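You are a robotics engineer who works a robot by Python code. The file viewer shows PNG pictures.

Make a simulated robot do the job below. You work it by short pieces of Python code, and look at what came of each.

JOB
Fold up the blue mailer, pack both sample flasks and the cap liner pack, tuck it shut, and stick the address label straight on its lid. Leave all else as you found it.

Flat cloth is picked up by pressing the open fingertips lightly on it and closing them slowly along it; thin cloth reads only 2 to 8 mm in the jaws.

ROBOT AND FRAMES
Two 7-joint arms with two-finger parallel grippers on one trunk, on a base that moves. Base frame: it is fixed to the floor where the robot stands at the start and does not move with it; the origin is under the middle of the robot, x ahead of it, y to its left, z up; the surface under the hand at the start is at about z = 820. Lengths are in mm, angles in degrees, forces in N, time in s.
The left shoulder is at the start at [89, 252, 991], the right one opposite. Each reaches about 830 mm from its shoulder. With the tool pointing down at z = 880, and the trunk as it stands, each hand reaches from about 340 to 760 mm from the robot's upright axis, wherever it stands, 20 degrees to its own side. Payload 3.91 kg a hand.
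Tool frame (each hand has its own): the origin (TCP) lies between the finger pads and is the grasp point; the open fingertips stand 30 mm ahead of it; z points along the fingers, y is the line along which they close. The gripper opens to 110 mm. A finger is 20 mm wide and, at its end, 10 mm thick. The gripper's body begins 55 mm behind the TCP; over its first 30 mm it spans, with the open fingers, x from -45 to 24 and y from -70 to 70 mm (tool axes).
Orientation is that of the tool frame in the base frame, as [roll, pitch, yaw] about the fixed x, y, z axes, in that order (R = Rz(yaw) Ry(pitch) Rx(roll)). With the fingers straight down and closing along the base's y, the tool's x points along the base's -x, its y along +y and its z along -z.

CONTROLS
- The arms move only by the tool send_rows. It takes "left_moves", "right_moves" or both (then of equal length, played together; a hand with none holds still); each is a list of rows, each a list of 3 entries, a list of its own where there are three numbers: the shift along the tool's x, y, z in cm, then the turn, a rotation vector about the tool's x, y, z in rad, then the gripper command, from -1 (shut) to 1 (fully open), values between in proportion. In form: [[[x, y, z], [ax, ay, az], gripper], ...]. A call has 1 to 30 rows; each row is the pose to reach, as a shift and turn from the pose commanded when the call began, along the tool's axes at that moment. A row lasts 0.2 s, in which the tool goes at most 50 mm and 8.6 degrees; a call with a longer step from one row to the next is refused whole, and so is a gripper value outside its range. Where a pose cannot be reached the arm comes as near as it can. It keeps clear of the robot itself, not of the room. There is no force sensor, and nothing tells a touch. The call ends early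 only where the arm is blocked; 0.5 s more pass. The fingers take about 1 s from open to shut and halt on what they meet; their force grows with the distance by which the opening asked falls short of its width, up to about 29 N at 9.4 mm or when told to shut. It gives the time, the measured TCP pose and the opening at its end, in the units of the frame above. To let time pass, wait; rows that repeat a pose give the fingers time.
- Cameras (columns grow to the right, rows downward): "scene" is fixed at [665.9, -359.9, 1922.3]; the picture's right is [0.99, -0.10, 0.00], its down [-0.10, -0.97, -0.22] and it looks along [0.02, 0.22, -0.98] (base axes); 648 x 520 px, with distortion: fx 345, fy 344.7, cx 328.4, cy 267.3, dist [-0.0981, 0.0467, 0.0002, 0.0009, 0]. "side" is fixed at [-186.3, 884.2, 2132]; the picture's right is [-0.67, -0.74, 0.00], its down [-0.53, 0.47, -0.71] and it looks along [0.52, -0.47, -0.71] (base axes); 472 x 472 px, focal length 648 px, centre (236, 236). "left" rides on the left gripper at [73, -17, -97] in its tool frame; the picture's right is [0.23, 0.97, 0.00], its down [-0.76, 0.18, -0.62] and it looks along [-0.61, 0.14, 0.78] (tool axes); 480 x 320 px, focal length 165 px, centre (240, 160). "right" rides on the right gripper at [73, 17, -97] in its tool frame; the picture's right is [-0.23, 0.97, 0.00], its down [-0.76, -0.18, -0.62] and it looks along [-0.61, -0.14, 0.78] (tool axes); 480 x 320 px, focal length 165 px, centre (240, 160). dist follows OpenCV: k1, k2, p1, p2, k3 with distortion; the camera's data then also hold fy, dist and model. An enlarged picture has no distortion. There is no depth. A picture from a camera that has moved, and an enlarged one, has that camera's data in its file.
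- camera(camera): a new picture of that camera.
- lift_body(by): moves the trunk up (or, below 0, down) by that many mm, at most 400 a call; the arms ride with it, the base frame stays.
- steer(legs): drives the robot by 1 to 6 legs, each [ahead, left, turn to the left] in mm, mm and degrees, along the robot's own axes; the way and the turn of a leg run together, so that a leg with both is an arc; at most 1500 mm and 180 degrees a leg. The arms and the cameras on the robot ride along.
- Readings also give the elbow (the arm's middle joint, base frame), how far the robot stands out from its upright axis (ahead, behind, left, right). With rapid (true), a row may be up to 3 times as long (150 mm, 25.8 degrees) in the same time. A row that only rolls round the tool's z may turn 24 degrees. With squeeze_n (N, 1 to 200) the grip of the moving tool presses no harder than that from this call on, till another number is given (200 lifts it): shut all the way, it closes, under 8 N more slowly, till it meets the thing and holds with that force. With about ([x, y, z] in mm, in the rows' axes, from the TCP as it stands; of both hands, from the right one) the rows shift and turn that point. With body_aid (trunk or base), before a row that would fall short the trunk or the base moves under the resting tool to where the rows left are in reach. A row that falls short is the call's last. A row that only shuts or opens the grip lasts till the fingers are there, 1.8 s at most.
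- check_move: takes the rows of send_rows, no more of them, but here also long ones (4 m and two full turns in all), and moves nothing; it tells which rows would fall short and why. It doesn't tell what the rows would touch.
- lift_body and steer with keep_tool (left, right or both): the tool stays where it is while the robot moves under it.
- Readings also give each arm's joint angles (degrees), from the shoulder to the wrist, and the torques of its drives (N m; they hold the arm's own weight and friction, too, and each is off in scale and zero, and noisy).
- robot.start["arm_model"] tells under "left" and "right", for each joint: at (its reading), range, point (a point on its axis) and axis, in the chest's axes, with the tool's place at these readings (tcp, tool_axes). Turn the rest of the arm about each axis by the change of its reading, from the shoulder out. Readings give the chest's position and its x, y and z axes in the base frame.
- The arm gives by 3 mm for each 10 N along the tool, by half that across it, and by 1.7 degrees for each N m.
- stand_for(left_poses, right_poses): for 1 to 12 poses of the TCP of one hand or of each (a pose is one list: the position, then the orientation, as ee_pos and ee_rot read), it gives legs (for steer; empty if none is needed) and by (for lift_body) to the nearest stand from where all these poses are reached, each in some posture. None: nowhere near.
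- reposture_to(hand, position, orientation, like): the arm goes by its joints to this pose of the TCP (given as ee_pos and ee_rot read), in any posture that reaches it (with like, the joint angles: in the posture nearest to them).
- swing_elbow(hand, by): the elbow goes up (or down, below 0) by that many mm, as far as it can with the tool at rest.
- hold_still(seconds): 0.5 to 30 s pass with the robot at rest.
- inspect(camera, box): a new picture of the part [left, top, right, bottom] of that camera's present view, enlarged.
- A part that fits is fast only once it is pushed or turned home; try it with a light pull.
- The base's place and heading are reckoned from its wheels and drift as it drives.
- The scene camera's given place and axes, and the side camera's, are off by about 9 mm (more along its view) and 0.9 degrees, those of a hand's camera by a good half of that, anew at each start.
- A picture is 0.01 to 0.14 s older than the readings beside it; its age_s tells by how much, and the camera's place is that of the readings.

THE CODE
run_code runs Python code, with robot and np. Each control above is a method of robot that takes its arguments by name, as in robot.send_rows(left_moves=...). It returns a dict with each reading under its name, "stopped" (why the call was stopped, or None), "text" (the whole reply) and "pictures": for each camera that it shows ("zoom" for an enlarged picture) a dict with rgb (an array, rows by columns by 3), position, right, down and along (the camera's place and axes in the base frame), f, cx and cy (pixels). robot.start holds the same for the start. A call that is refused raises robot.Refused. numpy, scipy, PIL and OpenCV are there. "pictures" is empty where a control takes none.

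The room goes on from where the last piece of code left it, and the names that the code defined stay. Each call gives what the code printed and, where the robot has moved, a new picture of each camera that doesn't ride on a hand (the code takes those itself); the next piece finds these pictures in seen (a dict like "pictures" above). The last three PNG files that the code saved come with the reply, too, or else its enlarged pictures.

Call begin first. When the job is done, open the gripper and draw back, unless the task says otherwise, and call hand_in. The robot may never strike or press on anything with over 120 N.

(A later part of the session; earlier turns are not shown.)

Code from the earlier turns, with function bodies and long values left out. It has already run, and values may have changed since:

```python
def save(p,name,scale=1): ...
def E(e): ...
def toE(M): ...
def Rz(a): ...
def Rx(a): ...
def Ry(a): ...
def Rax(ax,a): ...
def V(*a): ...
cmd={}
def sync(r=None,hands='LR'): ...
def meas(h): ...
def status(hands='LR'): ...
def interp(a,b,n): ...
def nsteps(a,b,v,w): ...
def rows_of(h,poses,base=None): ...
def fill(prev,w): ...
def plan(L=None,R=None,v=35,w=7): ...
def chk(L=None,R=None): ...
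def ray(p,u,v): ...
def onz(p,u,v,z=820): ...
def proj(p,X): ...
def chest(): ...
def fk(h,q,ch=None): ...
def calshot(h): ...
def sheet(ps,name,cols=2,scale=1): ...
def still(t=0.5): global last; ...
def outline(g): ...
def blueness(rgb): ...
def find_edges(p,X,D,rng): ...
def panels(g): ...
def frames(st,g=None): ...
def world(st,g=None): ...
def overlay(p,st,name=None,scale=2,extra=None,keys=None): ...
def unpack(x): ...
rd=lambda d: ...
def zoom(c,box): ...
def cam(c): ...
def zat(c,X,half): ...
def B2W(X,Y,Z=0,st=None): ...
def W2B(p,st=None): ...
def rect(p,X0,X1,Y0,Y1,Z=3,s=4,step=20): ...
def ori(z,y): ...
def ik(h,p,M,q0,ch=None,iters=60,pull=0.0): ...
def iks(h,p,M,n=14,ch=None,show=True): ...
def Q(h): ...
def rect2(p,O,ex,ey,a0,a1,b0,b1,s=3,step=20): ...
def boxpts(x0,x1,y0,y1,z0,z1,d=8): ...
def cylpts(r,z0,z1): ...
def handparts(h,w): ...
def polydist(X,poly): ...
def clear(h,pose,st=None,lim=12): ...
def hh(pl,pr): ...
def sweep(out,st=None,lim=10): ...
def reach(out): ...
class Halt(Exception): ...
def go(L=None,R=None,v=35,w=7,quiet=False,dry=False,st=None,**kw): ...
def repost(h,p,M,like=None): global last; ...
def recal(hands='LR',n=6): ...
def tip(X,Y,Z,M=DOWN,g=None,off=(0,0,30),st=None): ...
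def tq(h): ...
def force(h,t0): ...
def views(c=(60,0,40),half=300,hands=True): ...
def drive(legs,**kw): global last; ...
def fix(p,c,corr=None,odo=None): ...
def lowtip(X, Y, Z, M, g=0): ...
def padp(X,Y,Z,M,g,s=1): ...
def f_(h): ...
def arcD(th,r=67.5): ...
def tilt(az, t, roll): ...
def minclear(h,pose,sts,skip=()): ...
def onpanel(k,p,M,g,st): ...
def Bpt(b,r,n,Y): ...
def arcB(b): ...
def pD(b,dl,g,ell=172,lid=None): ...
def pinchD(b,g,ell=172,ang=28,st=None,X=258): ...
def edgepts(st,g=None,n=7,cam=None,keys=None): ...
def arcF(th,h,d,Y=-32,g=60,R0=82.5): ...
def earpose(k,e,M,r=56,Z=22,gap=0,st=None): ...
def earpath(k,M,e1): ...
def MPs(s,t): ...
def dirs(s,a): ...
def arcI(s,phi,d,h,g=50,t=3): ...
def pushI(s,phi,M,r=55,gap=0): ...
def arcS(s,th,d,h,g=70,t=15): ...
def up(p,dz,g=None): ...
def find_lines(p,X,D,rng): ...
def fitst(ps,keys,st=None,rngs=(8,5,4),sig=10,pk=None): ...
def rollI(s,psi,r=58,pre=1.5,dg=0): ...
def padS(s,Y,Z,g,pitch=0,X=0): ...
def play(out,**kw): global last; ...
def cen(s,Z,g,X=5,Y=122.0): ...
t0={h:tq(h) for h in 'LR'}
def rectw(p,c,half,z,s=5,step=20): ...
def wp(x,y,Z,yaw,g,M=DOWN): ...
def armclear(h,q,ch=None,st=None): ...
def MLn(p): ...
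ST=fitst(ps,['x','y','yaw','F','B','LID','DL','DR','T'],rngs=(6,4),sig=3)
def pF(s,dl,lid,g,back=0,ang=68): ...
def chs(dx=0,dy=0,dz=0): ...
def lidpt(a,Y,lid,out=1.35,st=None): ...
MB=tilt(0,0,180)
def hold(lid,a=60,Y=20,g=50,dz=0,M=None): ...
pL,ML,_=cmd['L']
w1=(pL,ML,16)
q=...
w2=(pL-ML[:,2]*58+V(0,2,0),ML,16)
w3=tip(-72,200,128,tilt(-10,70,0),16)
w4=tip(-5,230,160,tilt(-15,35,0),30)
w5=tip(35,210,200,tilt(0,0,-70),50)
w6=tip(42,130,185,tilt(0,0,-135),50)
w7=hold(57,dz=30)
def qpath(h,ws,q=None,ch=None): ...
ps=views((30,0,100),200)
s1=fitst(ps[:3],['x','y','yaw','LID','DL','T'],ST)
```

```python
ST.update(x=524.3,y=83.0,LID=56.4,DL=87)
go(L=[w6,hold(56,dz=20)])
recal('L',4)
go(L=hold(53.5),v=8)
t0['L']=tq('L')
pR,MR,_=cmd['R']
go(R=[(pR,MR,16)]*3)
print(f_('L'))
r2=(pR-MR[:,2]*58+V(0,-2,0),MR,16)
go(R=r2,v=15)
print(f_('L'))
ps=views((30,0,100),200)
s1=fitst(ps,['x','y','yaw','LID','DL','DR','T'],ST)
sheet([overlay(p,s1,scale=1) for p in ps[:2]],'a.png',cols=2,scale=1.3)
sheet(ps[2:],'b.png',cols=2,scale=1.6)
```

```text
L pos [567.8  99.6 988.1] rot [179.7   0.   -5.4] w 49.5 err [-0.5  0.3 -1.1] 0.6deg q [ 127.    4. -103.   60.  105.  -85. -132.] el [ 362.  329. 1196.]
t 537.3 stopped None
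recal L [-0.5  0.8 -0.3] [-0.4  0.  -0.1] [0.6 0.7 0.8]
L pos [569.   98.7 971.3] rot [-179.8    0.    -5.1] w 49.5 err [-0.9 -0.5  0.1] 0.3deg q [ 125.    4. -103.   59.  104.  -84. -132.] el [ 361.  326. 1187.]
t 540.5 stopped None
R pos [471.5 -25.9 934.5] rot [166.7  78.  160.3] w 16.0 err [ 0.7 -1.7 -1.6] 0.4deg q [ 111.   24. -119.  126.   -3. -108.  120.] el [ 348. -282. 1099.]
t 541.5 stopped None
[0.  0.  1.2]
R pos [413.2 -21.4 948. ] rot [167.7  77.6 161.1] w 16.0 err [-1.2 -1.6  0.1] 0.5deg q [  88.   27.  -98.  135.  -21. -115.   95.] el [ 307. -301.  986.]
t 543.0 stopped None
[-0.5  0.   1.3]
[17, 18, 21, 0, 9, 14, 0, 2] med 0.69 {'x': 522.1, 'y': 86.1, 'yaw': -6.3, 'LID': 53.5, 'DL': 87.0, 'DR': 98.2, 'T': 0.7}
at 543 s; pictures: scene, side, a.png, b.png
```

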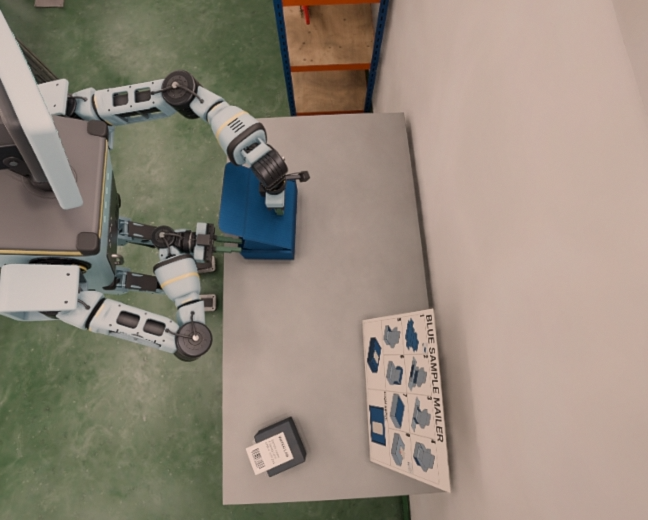

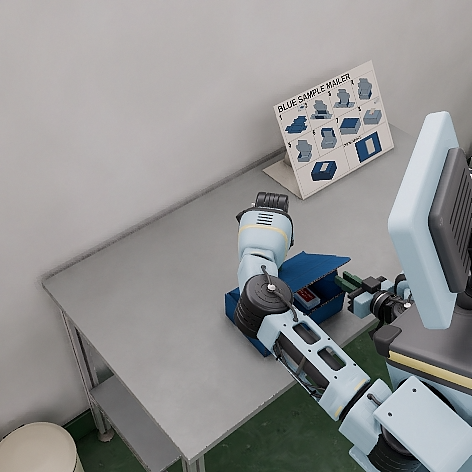

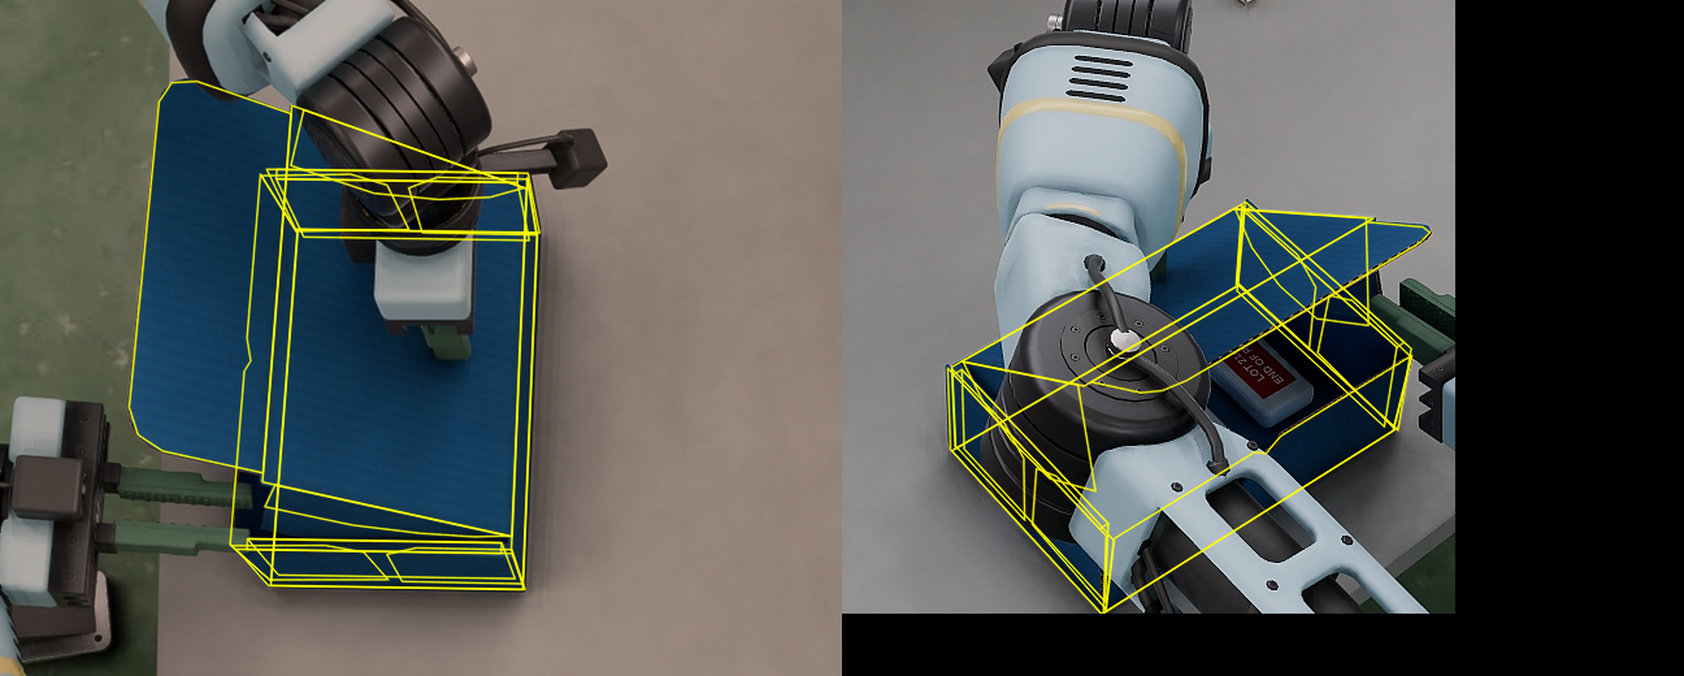

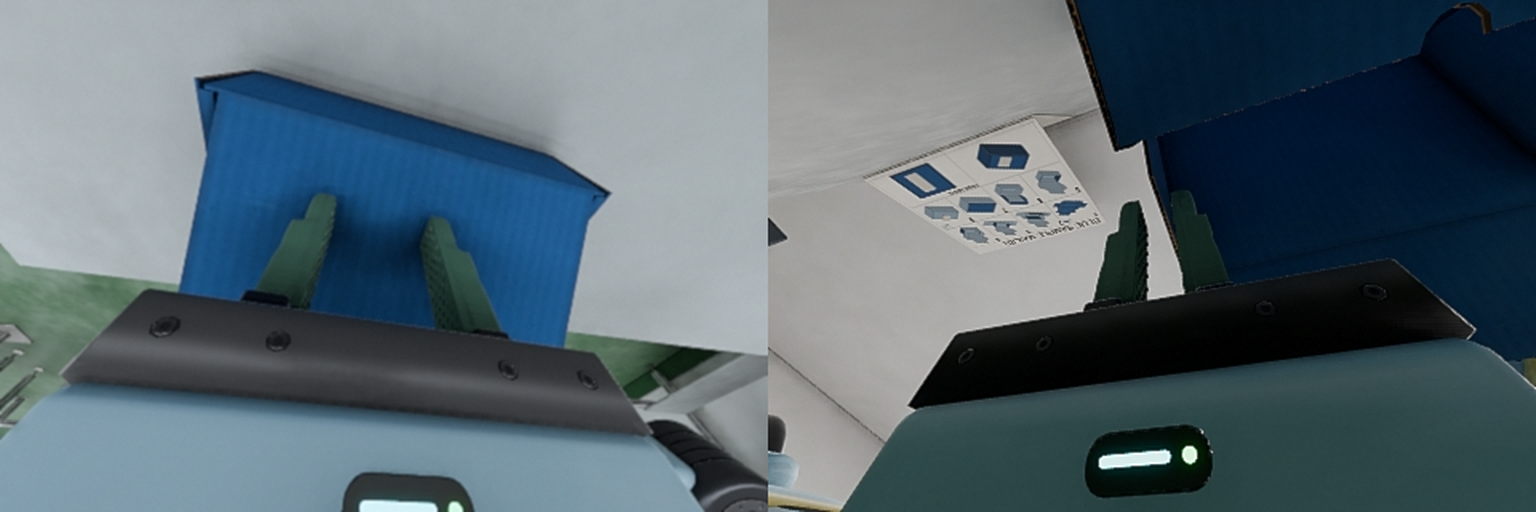

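```python
ST.update(x=522.1,y=86.0,yaw=-6.3,LID=53.5,DL=87,DR=87,T=.7)
def pT(T,g,lid=None,sg=1,back=0,r=52,Y=-104):
    z=V(0,1,0); x=V(sg,0,0); M=np.stack([x,np.cross(z,x),z],1)
    return onpanel('T',V(324.5+r,Y-back,0),M,g,dict(ST,T=T,LID=ST['LID'] if lid is None else lid))
r3=tip(-85,-195,128,tilt(15,75,0),16)
r4=tip(-70,-200,170,tilt(60,80,0),24)
for sg in (1,-1):
    print('sg',sg)
    ws=[r3,r4,pT(0,24,sg=sg,back=60),pT(0,24,sg=sg)]+[pT(a,3,sg=sg) for a in (30,60,88)]
    q=Q('R')
    for wv in plan(R=ws,w=20,v=100)['R']:
        q,e=ik('R',wv[0],wv[1],q,pull=.1); print(W2B(wv[0]).round(0),q.round(0),'%.3f'%e,fk('R',q)[2][3].round(0))
    for T in (0,60,80,88,92): print(T,{k:round(v,1) for k,v in clear('R',pT(T,2.5,sg=sg),dict(ST,T=T),14).items() if k[1]!='T'},round(hh(cmd['L'],pT(T,2.5,sg=sg))))
    go(R=ws[:3],dry=True)
```

```text
sg 1
[-113. -202.  136.] [ 72.  58. -83. 144. -23. -83.  83.] 0.266 [ 183. -441.  998.]
[-104. -210.  149.] [ 68.  71. -74. 144. -18. -54.  84.] 0.231 [ 134. -481. 1042.]
[ -94. -218.  162.] [ 67.  79. -66. 143. -16. -25.  85.] 0.000 [ 104. -497. 1077.]
[ -85. -226.  175.] [ 68.  82. -62. 134. -13.   1.  84.] 0.000 [  97. -501. 1092.]
[ -85. -217.  181.] [ 110.   81. -103.  133.  -12.    4.  105.] 0.000 [ 117. -500. 1123.]
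[ -85. -208.  186.] [ 122.   78. -113.  130.  -17.   10.  130.] 0.000 [ 132. -496. 1136.]
[ -85. -199.  191.] [ 126.   76. -115.  127.  -11.   16.  144.] 0.000 [ 147. -491. 1142.]
[ -86. -190.  197.] [ 129.   73. -119.  124.   -1.   22.  152.] 0.000 [ 162. -485. 1150.]
[ -86. -182.  202.] [ 131.   69. -123.  121.   10.   28.  159.] 0.000 [ 179. -477. 1158.]
[ -86. -173.  207.] [ 133.   66. -127.  119.   22.   34.  166.] 0.000 [ 195. -468. 1165.]
[ -86. -164.  213.] [ 134.   62. -132.  117.   33.   40.  172.] 0.001 [ 211. -458. 1173.]
[ -86. -104.  213.] [ 130.   53. -127.  117.   45.   33.  162.] 0.000 [ 253. -427. 1173.]
[ -91. -104.  200.] [ 123.   55. -120.  118.   39.   31.  150.] 0.000 [ 248. -433. 1148.]
[ -97. -104.  188.] [ 116.   57. -114.  118.   33.   29.  139.] 0.000 [ 242. -438. 1124.]
[ -95. -104.  174.] [ 109.   57. -107.  116.   26.   28.  128.] 0.000 [ 239. -439. 1102.]
[ -93. -104.  161.] [ 102.   57. -101.  115.   19.   28.  118.] 0.000 [ 234. -438. 1081.]
[ -85. -104.  151.] [ 96.  56. -95. 112.  12.  28. 109.] 0.000 [ 232. -435. 1063.]
[ -78. -104.  141.] [ 91.  55. -89. 110.   5.  30. 100.] 0.000 [ 230. -431. 1046.]
0 {} 101
60 {} 119
80 {('f-', 'DR'): np.float64(12.0)} 115
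88 {('f-', 'DR'): np.float64(5.9)} 112
92 {('f-', 'DR'): np.float64(3.0)} 110
REACH: right hand would fall short: row 2, 3, 4, 5, 6, 7, 8, 9, 10, 11, 12, 13, 14, 15, 16, 17, 18, 19, 20, 21, 22, 23, 24, 25, 26, 27, 28, 29 (row 2: joint 4 at its end (1 is at the shoulder); short by 16.0 mm and 3.0 degrees; another posture of the arm reaches the last pose; with body_aid the robot looks for a place from which the rows are in reach) [ 0  1  2  3  4  5  6  7  8  9 10 11 12 13 14 15 16 17 18 19 20 21 22 23 24 25 26 27 28]
n 29 clear: {}
sg -1
[-113. -202.  136.] [ 72.  58. -83. 144. -23. -83.  83.] 0.266 [ 183. -441.  998.]
[-104. -210.  149.] [ 68.  71. -74. 144. -18. -54.  84.] 0.231 [ 134. -481. 1042.]
[ -94. -218.  162.] [ 67.  79. -66. 143. -16. -25.  85.] 0.000 [ 104. -497. 1077.]
[ -85. -226.  175.] [ 68.  82. -62. 134. -13.   1.  84.] 0.000 [  97. -501. 1092.]
[ -85. -210.  185.] [ 55.  76. -47. 130. -19.  10.  75.] 0.000 [ 103. -494. 1060.]
[ -86. -195.  194.] [ 55.  71. -44. 126. -23.  20.  65.] 0.000 [ 117. -483. 1035.]
[ -86. -179.  203.] [ 58.  65. -42. 122. -28.  29.  58.] 0.000 [ 137. -470. 1015.]
[ -86. -164.  213.] [ 62.  60. -42. 117. -33.  39.  50.] 0.000 [ 162. -453. 1000.]
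[ -86. -104.  213.] [ 69.  53. -51. 117. -42.  32.  57.] 0.000 [ 201. -425.  989.]
[ -91. -104.  200.] [ 65.  51. -47. 118. -46.  33.  43.] 0.000 [ 192. -420.  973.]
[ -97. -104.  188.] [ 60.  50. -44. 118. -49.  35.  29.] 0.000 [ 183. -415.  957.]
[ -95. -104.  174.] [ 56.  47. -41. 116. -52.  37.  14.] 0.000 [ 176. -406.  941.]
[ -93. -104.  161.] [ 53.  45. -38. 115. -54.  40.  -1.] 0.000 [ 170. -397.  927.]
[ -85. -104.  151.] [ 52.  42. -36. 112. -56.  43. -16.] 0.000 [ 168. -387.  916.]
[ -78. -104.  141.] [ 51.  40. -34. 110. -57.  45. -31.] 0.000 [ 167. -377.  906.]
0 {} 101
60 {} 119
80 {('f+', 'DR'): np.float64(12.0)} 115
88 {('f+', 'DR'): np.float64(5.9)} 112
92 {('f+', 'DR'): np.float64(3.0)} 110
REACH: right hand would fall short: row 2, 3, 4, 5, 6, 7, 8, 9, 10, 11, 12, 13, 14, 15 (row 2: joint 4 at its end (1 is at the shoulder); short by 16.0 mm and 3.0 degrees; another posture of the arm reaches the last pose; with body_aid the robot looks for a place from which the rows are in reach) [ 0  1  2  3  4  5  6  7  8  9 10 11 12 13 14 15 16 17 18 19]
n 20 clear: {}
at 543 s; pictures: scene, side
```

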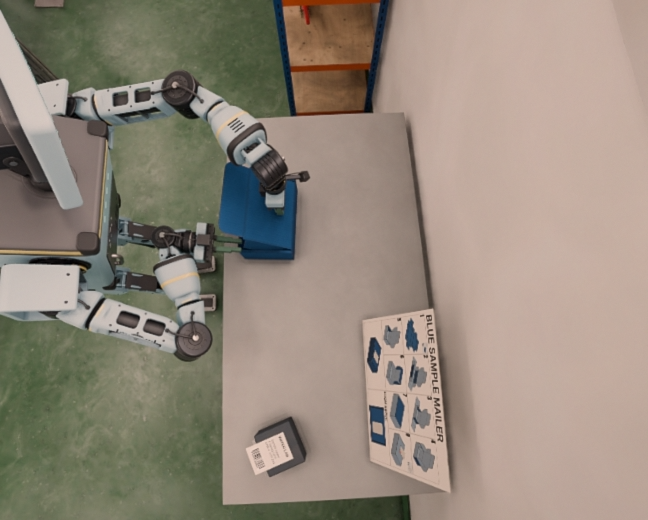

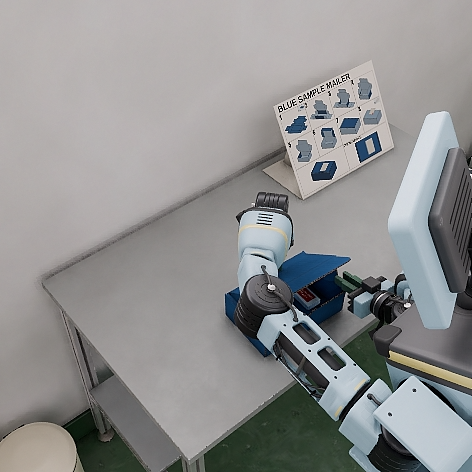

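```python
r3=tip(-64,-138,128,tilt(8,78,0),16)
r3b=tip(-20,-162,135,tilt(24,80,0),16)
r4=tip(-30,-165,160,tilt(60,85,0),24)
for sg in (1,-1):
    print('sg',sg)
    ws=[r3,r3b,r4,pT(0,24,sg=sg,back=55),pT(0,24,sg=sg)]+[pT(a,3,sg=sg) for a in (30,60,88)]
    q=Q('R')
    for wv in plan(R=ws[:4],w=20,v=100)['R'][:6]:
        q,e=ik('R',wv[0],wv[1],q,pull=.1); print(W2B(wv[0]).round(0),q.round(0),'%.3f'%e,fk('R',q)[2][3].round(0))
    go(R=ws[:4],dry=True); print(reach(plan(R=ws)))
```

```text
sg 1
[ -93. -142.  134.] [ 63.  36. -74. 141. -30. -94.  72.] 0.000 [ 213. -348.  914.]
[ -47. -174.  140.] [ 62.  54. -64. 138. -19. -60.  75.] 0.000 [ 175. -429.  970.]
[ -46. -182.  151.] [ 62.  65. -59. 134. -14. -29.  77.] 0.000 [ 145. -465. 1011.]
[ -45. -191.  163.] [ 66.  69. -60. 125.  -9.   1.  76.] 0.000 [ 139. -478. 1039.]
[ -51. -186.  170.] [ 88.  72. -81. 126.   5.   2.  85.] 0.000 [ 155. -483. 1080.]
[ -57. -182.  177.] [ 110.   72. -102.  125.   11.    7.  101.] 0.000 [ 168. -482. 1116.]
n 30 clear: {'R-f+-DR': (7, 0)}
True
sg -1
[ -93. -142.  134.] [ 63.  36. -74. 141. -30. -94.  72.] 0.000 [ 213. -348.  914.]
[ -47. -174.  140.] [ 62.  54. -64. 138. -19. -60.  75.] 0.000 [ 175. -429.  970.]
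[ -46. -182.  151.] [ 62.  65. -59. 134. -14. -29.  77.] 0.000 [ 145. -465. 1011.]
[ -45. -191.  163.] [ 66.  69. -60. 125.  -9.   1.  76.] 0.000 [ 139. -478. 1039.]
[ -55. -183.  175.] [ 61.  68. -53. 123. -15.  10.  68.] 0.000 [ 138. -474. 1026.]
[ -66. -175.  188.] [ 61.  65. -50. 121. -20.  20.  61.] 0.000 [ 143. -469. 1017.]
n 20 clear: {'R-f+-DR': (7, 0)}
True
at 543 s; pictures: scene, side
```

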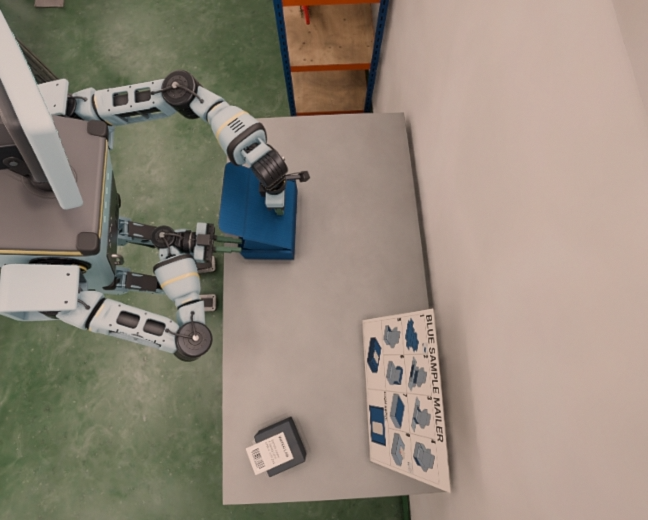

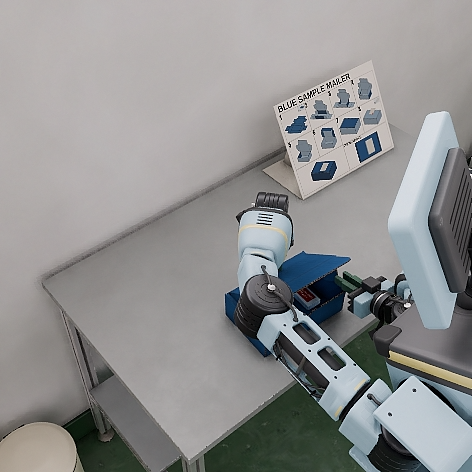

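```python
go(R=[r3,r3b,r4,pT(0.7,24,back=55)])
recal('R',4)
go(R=pT(0.7,24,back=55))
ps=views((30,0,100),200)
s1=fitst(ps,['x','y','yaw','LID','DR','T'],ST)
sheet([overlay(p,s1,scale=1) for p in ps[:2]],'a.png',cols=2,scale=1.3)
save(overlay(ps[3],s1),'b.png')
```

```text
R pos [ 418.2  -63.1 1031.7] rot [ 89.8 -36.7 174. ] w 23.9 err [-0.3 -0.6 -0.4] 0.3deg q [ 131.   62. -128.  117.   31.   39.  173.] el [ 212. -458. 1165.]
t 550.0 stopped None
recal R [-0.2 -0.9 -0.4] [0.  0.2 0.4] [0.2 0.4 0.6]
R pos [ 418.3  -63.1 1030.8] rot [ 90.  -36.7 173.5] w 23.9 err [-0.2 -0.6 -1.3] 0.3deg q [ 131.   63. -128.  117.   31.   38.  173.] el [ 210. -458. 1167.]
t 552.6 stopped None
[26, 23, 21, 6, 10, 14, 0, 11] med 0.69 {'x': 521.7, 'y': 86.2, 'yaw': -6.3, 'LID': 53.2, 'DR': 88.5, 'T': 0.5}
at 553 s; pictures: scene, side, a.png, b.png
```

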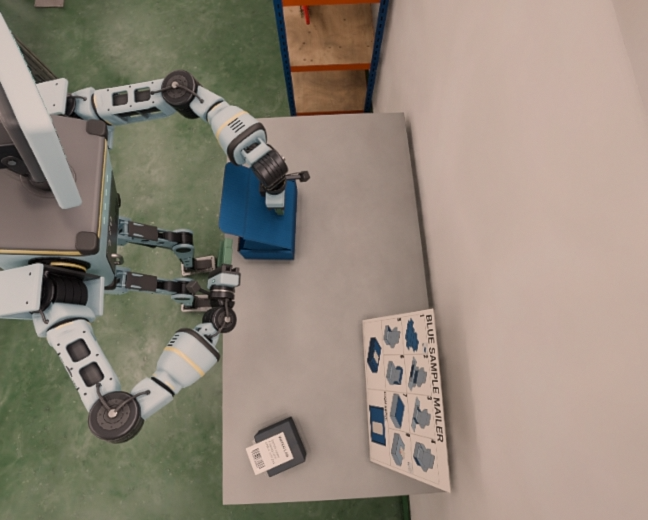

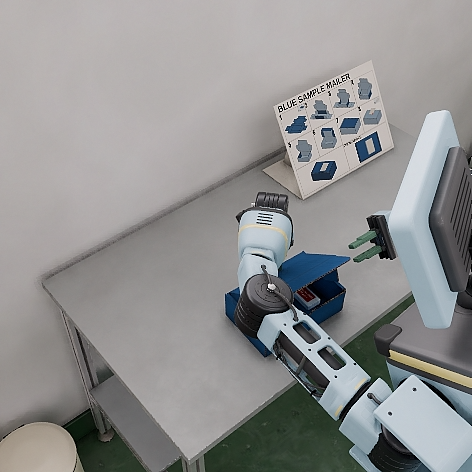

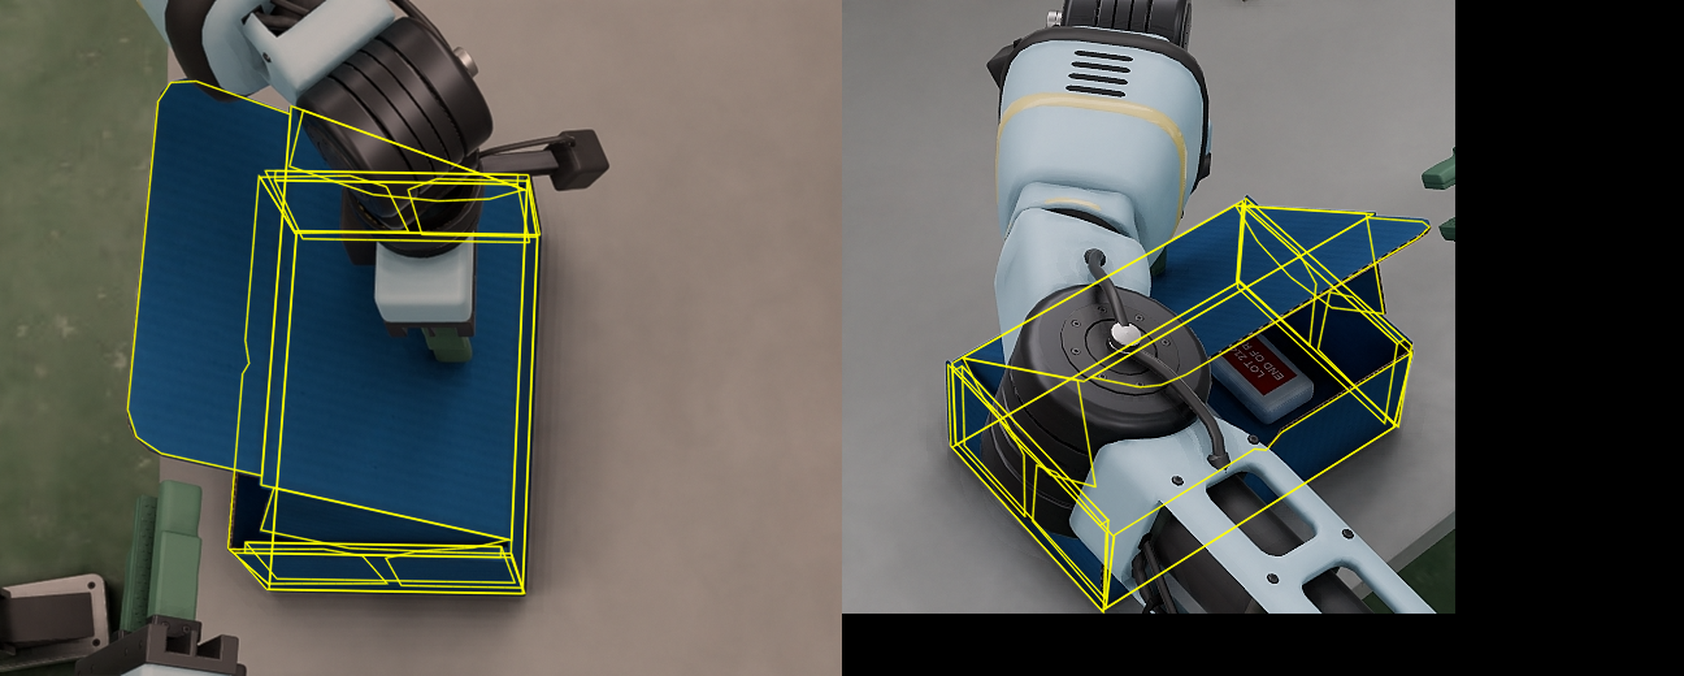

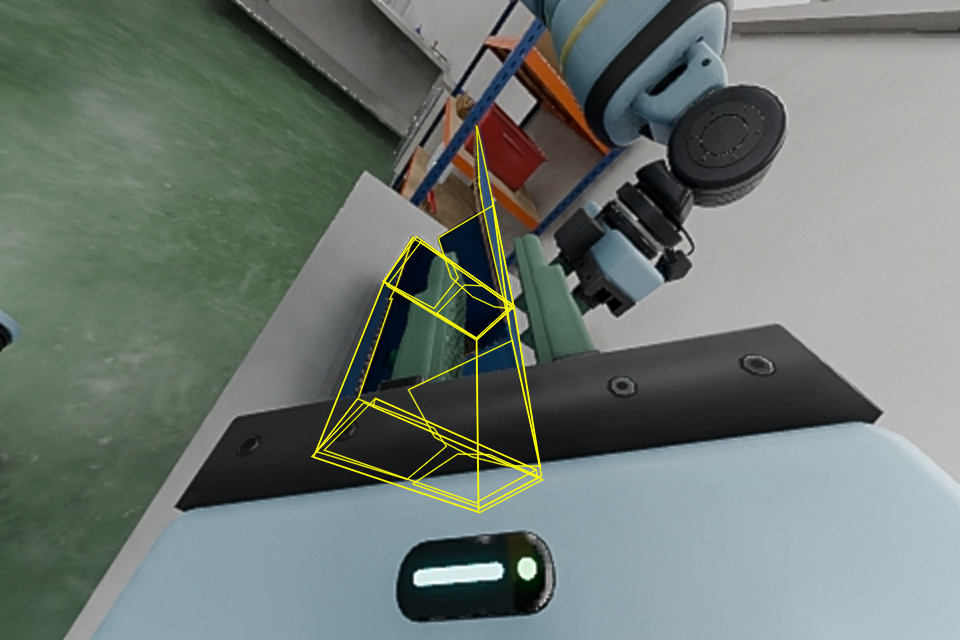

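```python
ST.update(x=521.9,y=86.1,LID=53.4)
go(R=pT(0.7,24),v=15)
go(R=[(None,None,10),(None,None,0),(None,None,0)],squeeze_n=12)
go(R=[pT(a,0,lid=53.8) for a in (10,20,30,40,50,60,70,80,88)],w=5.1)
print(f_('L'))
ps=views((30,0,100),200)
s1=fitst(ps,['x','y','yaw','LID','T'],dict(ST,T=86))
sheet([overlay(p,s1,scale=1) for p in ps[:2]],'a.png',cols=2,scale=1.3)
save(overlay(ps[3],s1),'b.png')
```

```text
R pos [ 424.5   -8.4 1031.5] rot [ 90.  -36.7 173.6] w 23.9 err [-0.  -0.6 -0.9] 0.1deg q [ 126.   55. -122.  117.   40.   32.  165.] el [ 248. -430. 1162.]
t 554.0 stopped None
R pos [ 424.3   -8.4 1031.5] rot [ 90.1 -36.8 173.6] w 2.5 err [-0.2 -0.6 -0.9] 0.2deg q [ 126.   55. -122.  117.   40.   32.  166.] el [ 248. -430. 1162.]
t 555.9 stopped None
R pos [433.5  -9.5 960.8] rot [ 89.9  50.9 173.9] w 5.5 err [ 0.6 -0.8  0.8] 0.3deg q [ 100.   55. -101.  110.   18.   31.   89.] el [ 241. -429. 1070.]
t 559.9 stopped None
[2.1 0.2 2.8]
[17, 18, 21, 6, 4, 2, 0, 25] med 0.86 {'x': 531.4, 'y': 86.0, 'yaw': -5.4, 'LID': 55.3, 'T': 75.6}
at 560 s; pictures: scene, side, a.png, b.png
```

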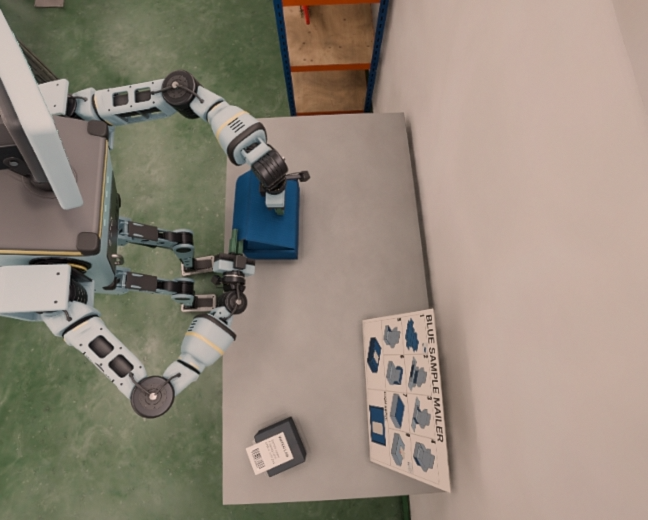

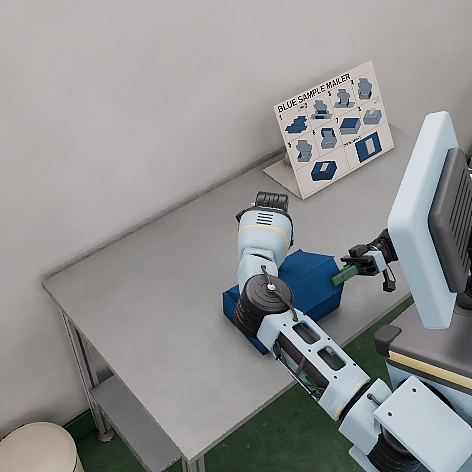

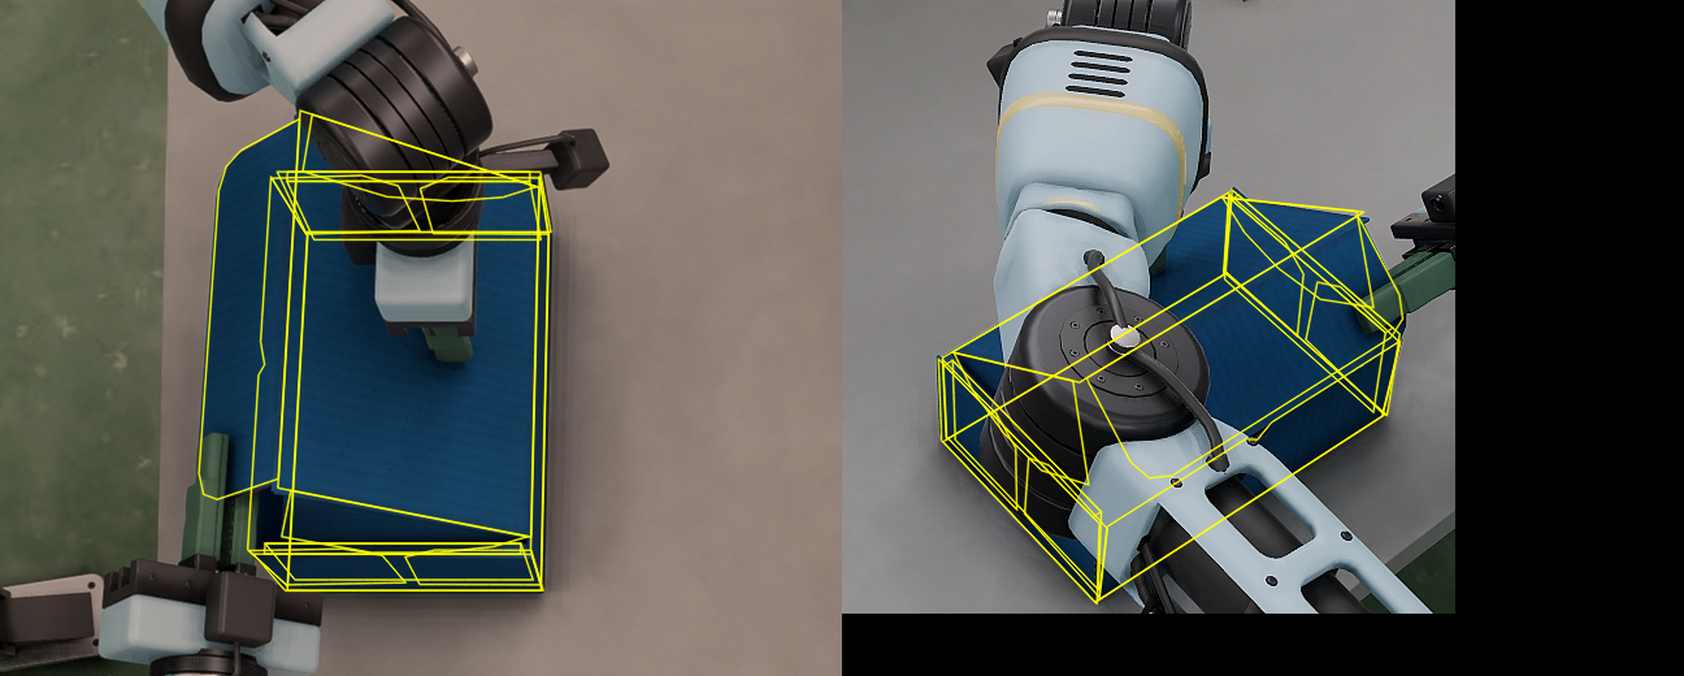

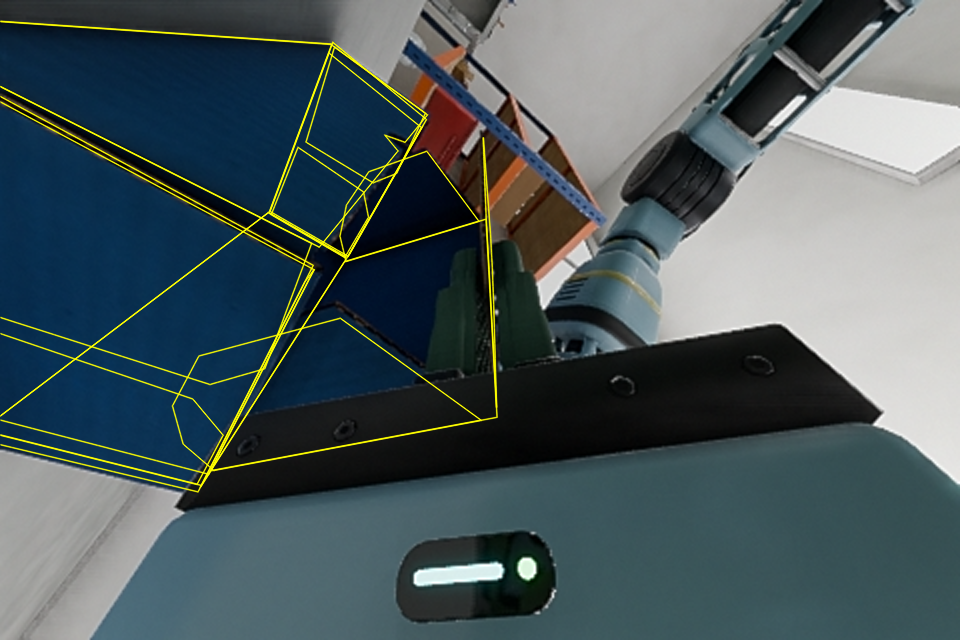

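```python
ST.update(x=531,y=86,yaw=-5.5,LID=55.5,T=77)
go(R=[pT(a,0,lid=55) for a in (78,66,56,46)],w=5.1)
go(R=[(None,None,18)]*3)
print(f_('L'))
go(R=pT(46,18,lid=55,back=55),v=15)
ps=views((30,0,100),200)
s1=fitst(ps,['x','y','yaw','LID','T'],dict(ST,T=46),rngs=(14,8,5,4))
sheet([overlay(p,s1,scale=1) for p in ps[:2]],'a.png',cols=2,scale=1.3)
sheet([overlay(p,s1) for p in ps[2:]],'b.png',cols=1)
```

```text
R pos [423.9  -8.5 988.2] rot [ 90.1  10.4 174.1] w 2.9 err [ 1.  -0.4 -0.3] 0.4deg q [ 111.   56. -110.  114.   28.   30.  124.] el [ 243. -434. 1108.]
t 562.4 stopped None
R pos [422.4  -9.1 989.5] rot [ 90.1  10.4 174.1] w 17.7 err [-0.5 -1.   1. ] 0.4deg q [ 111.   56. -110.  114.   28.   30.  124.] el [ 243. -432. 1105.]
t 563.4 stopped None
[0.2 0.9 4.7]
R pos [417.7 -62.6 989. ] rot [ 90.1  10.4 174.1] w 17.7 err [0.1 0.2 0.5] 0.4deg q [ 114.   63. -115.  114.   22.   38.  128.] el [ 210. -459. 1119.]
t 564.8 stopped None
[30, 20, 21, 6, 4, 12, 0, 28] med 0.68 {'x': 530.3, 'y': 86.0, 'yaw': -5.4, 'LID': 56.9, 'T': 43.8}
at 565 s; pictures: scene, side, a.png, b.png
```

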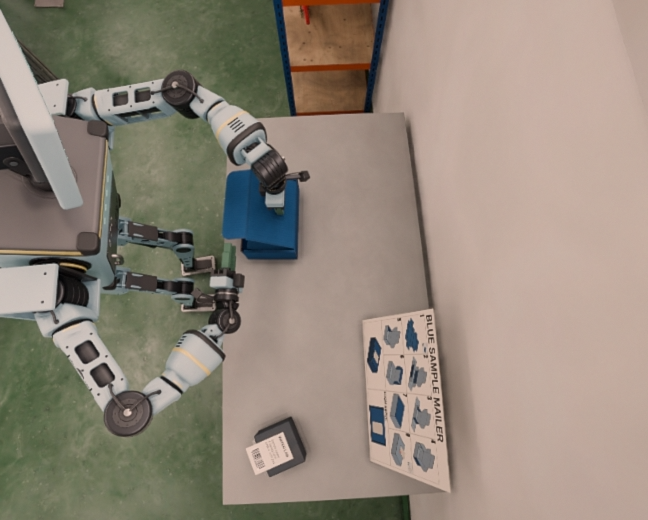

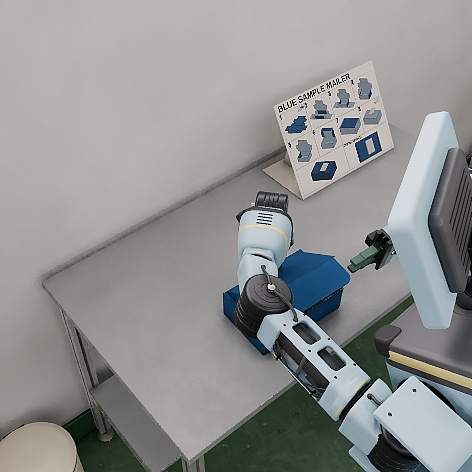

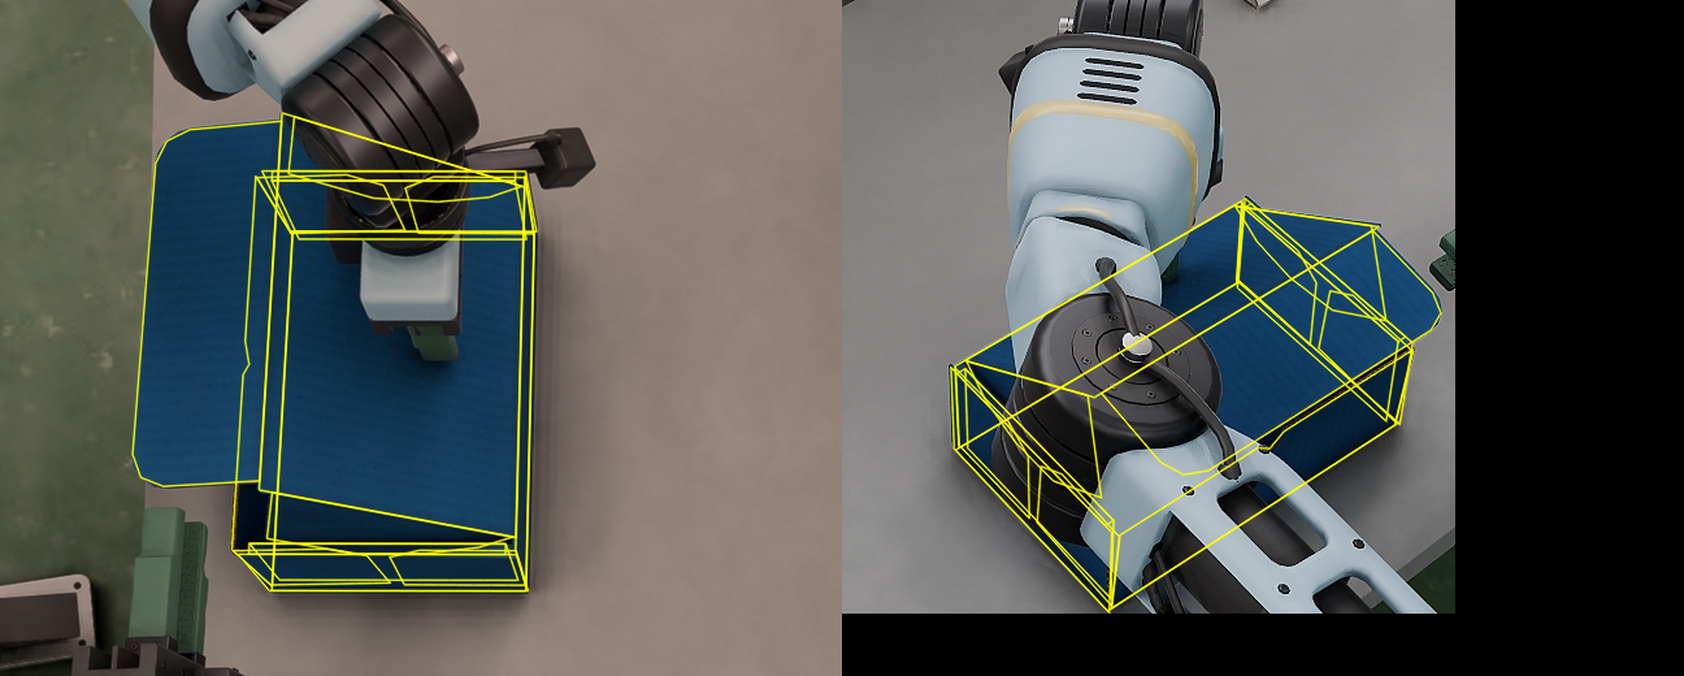

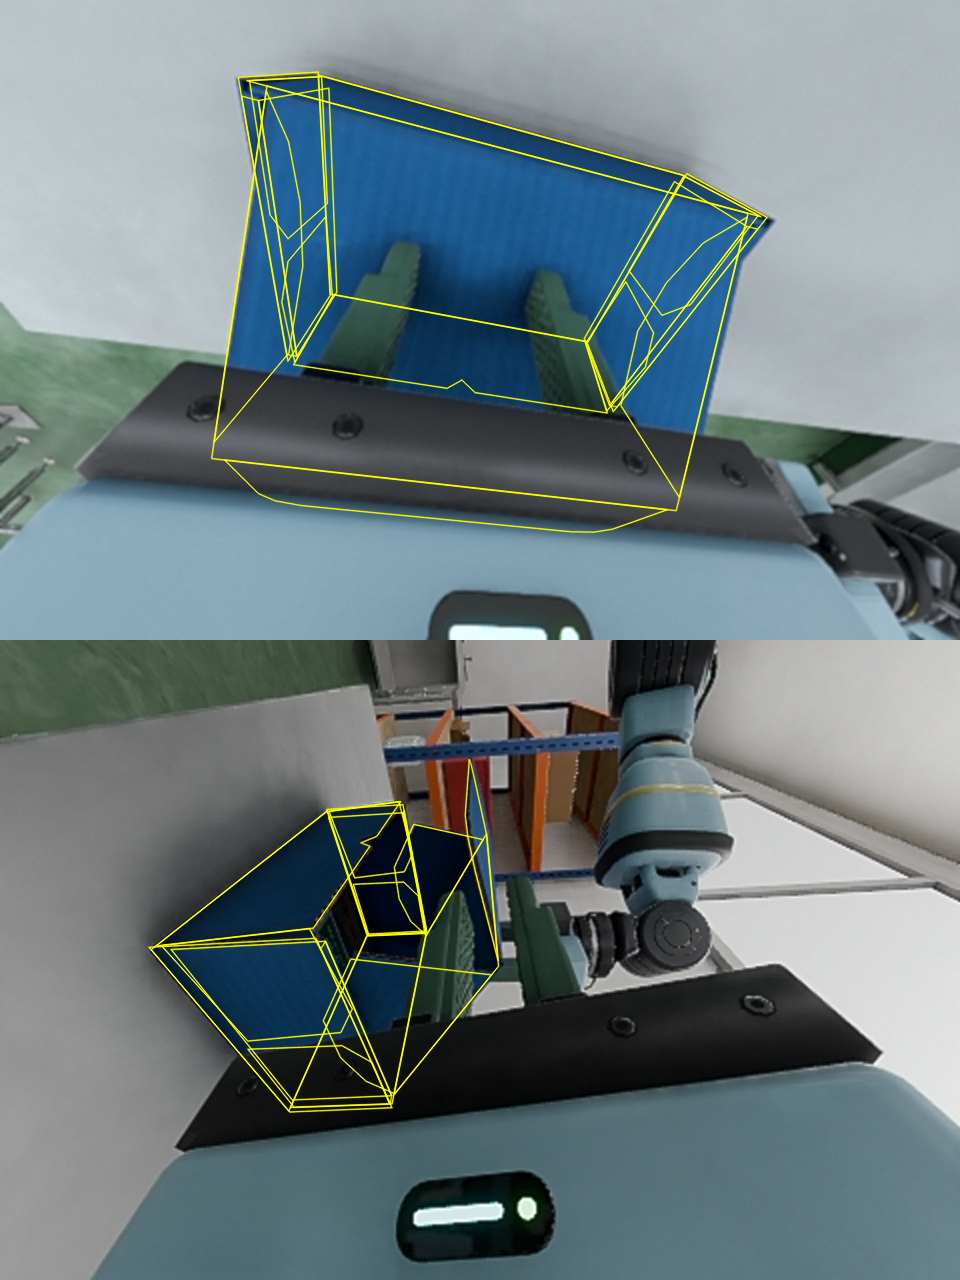

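```python
ST.update(x=530.3,y=86,yaw=-5.4,LID=56.9,T=43.8)
for l in (52,47,42,37):
    go(L=hold(l,a=67),v=3,quiet=True); print(l,f_('L'))
ps=views((30,0,100),200)
s1=fitst(ps,['x','y','yaw','LID','T'],dict(ST,LID=46),rngs=(20,12,8,5,4))
sheet([overlay(p,s1,scale=1) for p in ps[:2]],'a.png',cols=2,scale=1.3)
sheet([overlay(p,s1) for p in ps[2:]],'b.png',cols=1)
```

```text
52 [-0.2  0.5  0.4]
47 [-0.6  0.6  1.7]
42 [-0.2  0.4  0.6]
37 [-0.2  0.3  1.5]
[30, 21, 21, 7, 6, 16, 0, 25] med 0.65 {'x': 530.5, 'y': 85.9, 'yaw': -5.5, 'LID': 55.0, 'T': 43.6}
at 568 s; pictures: scene, side, a.png, b.png
```

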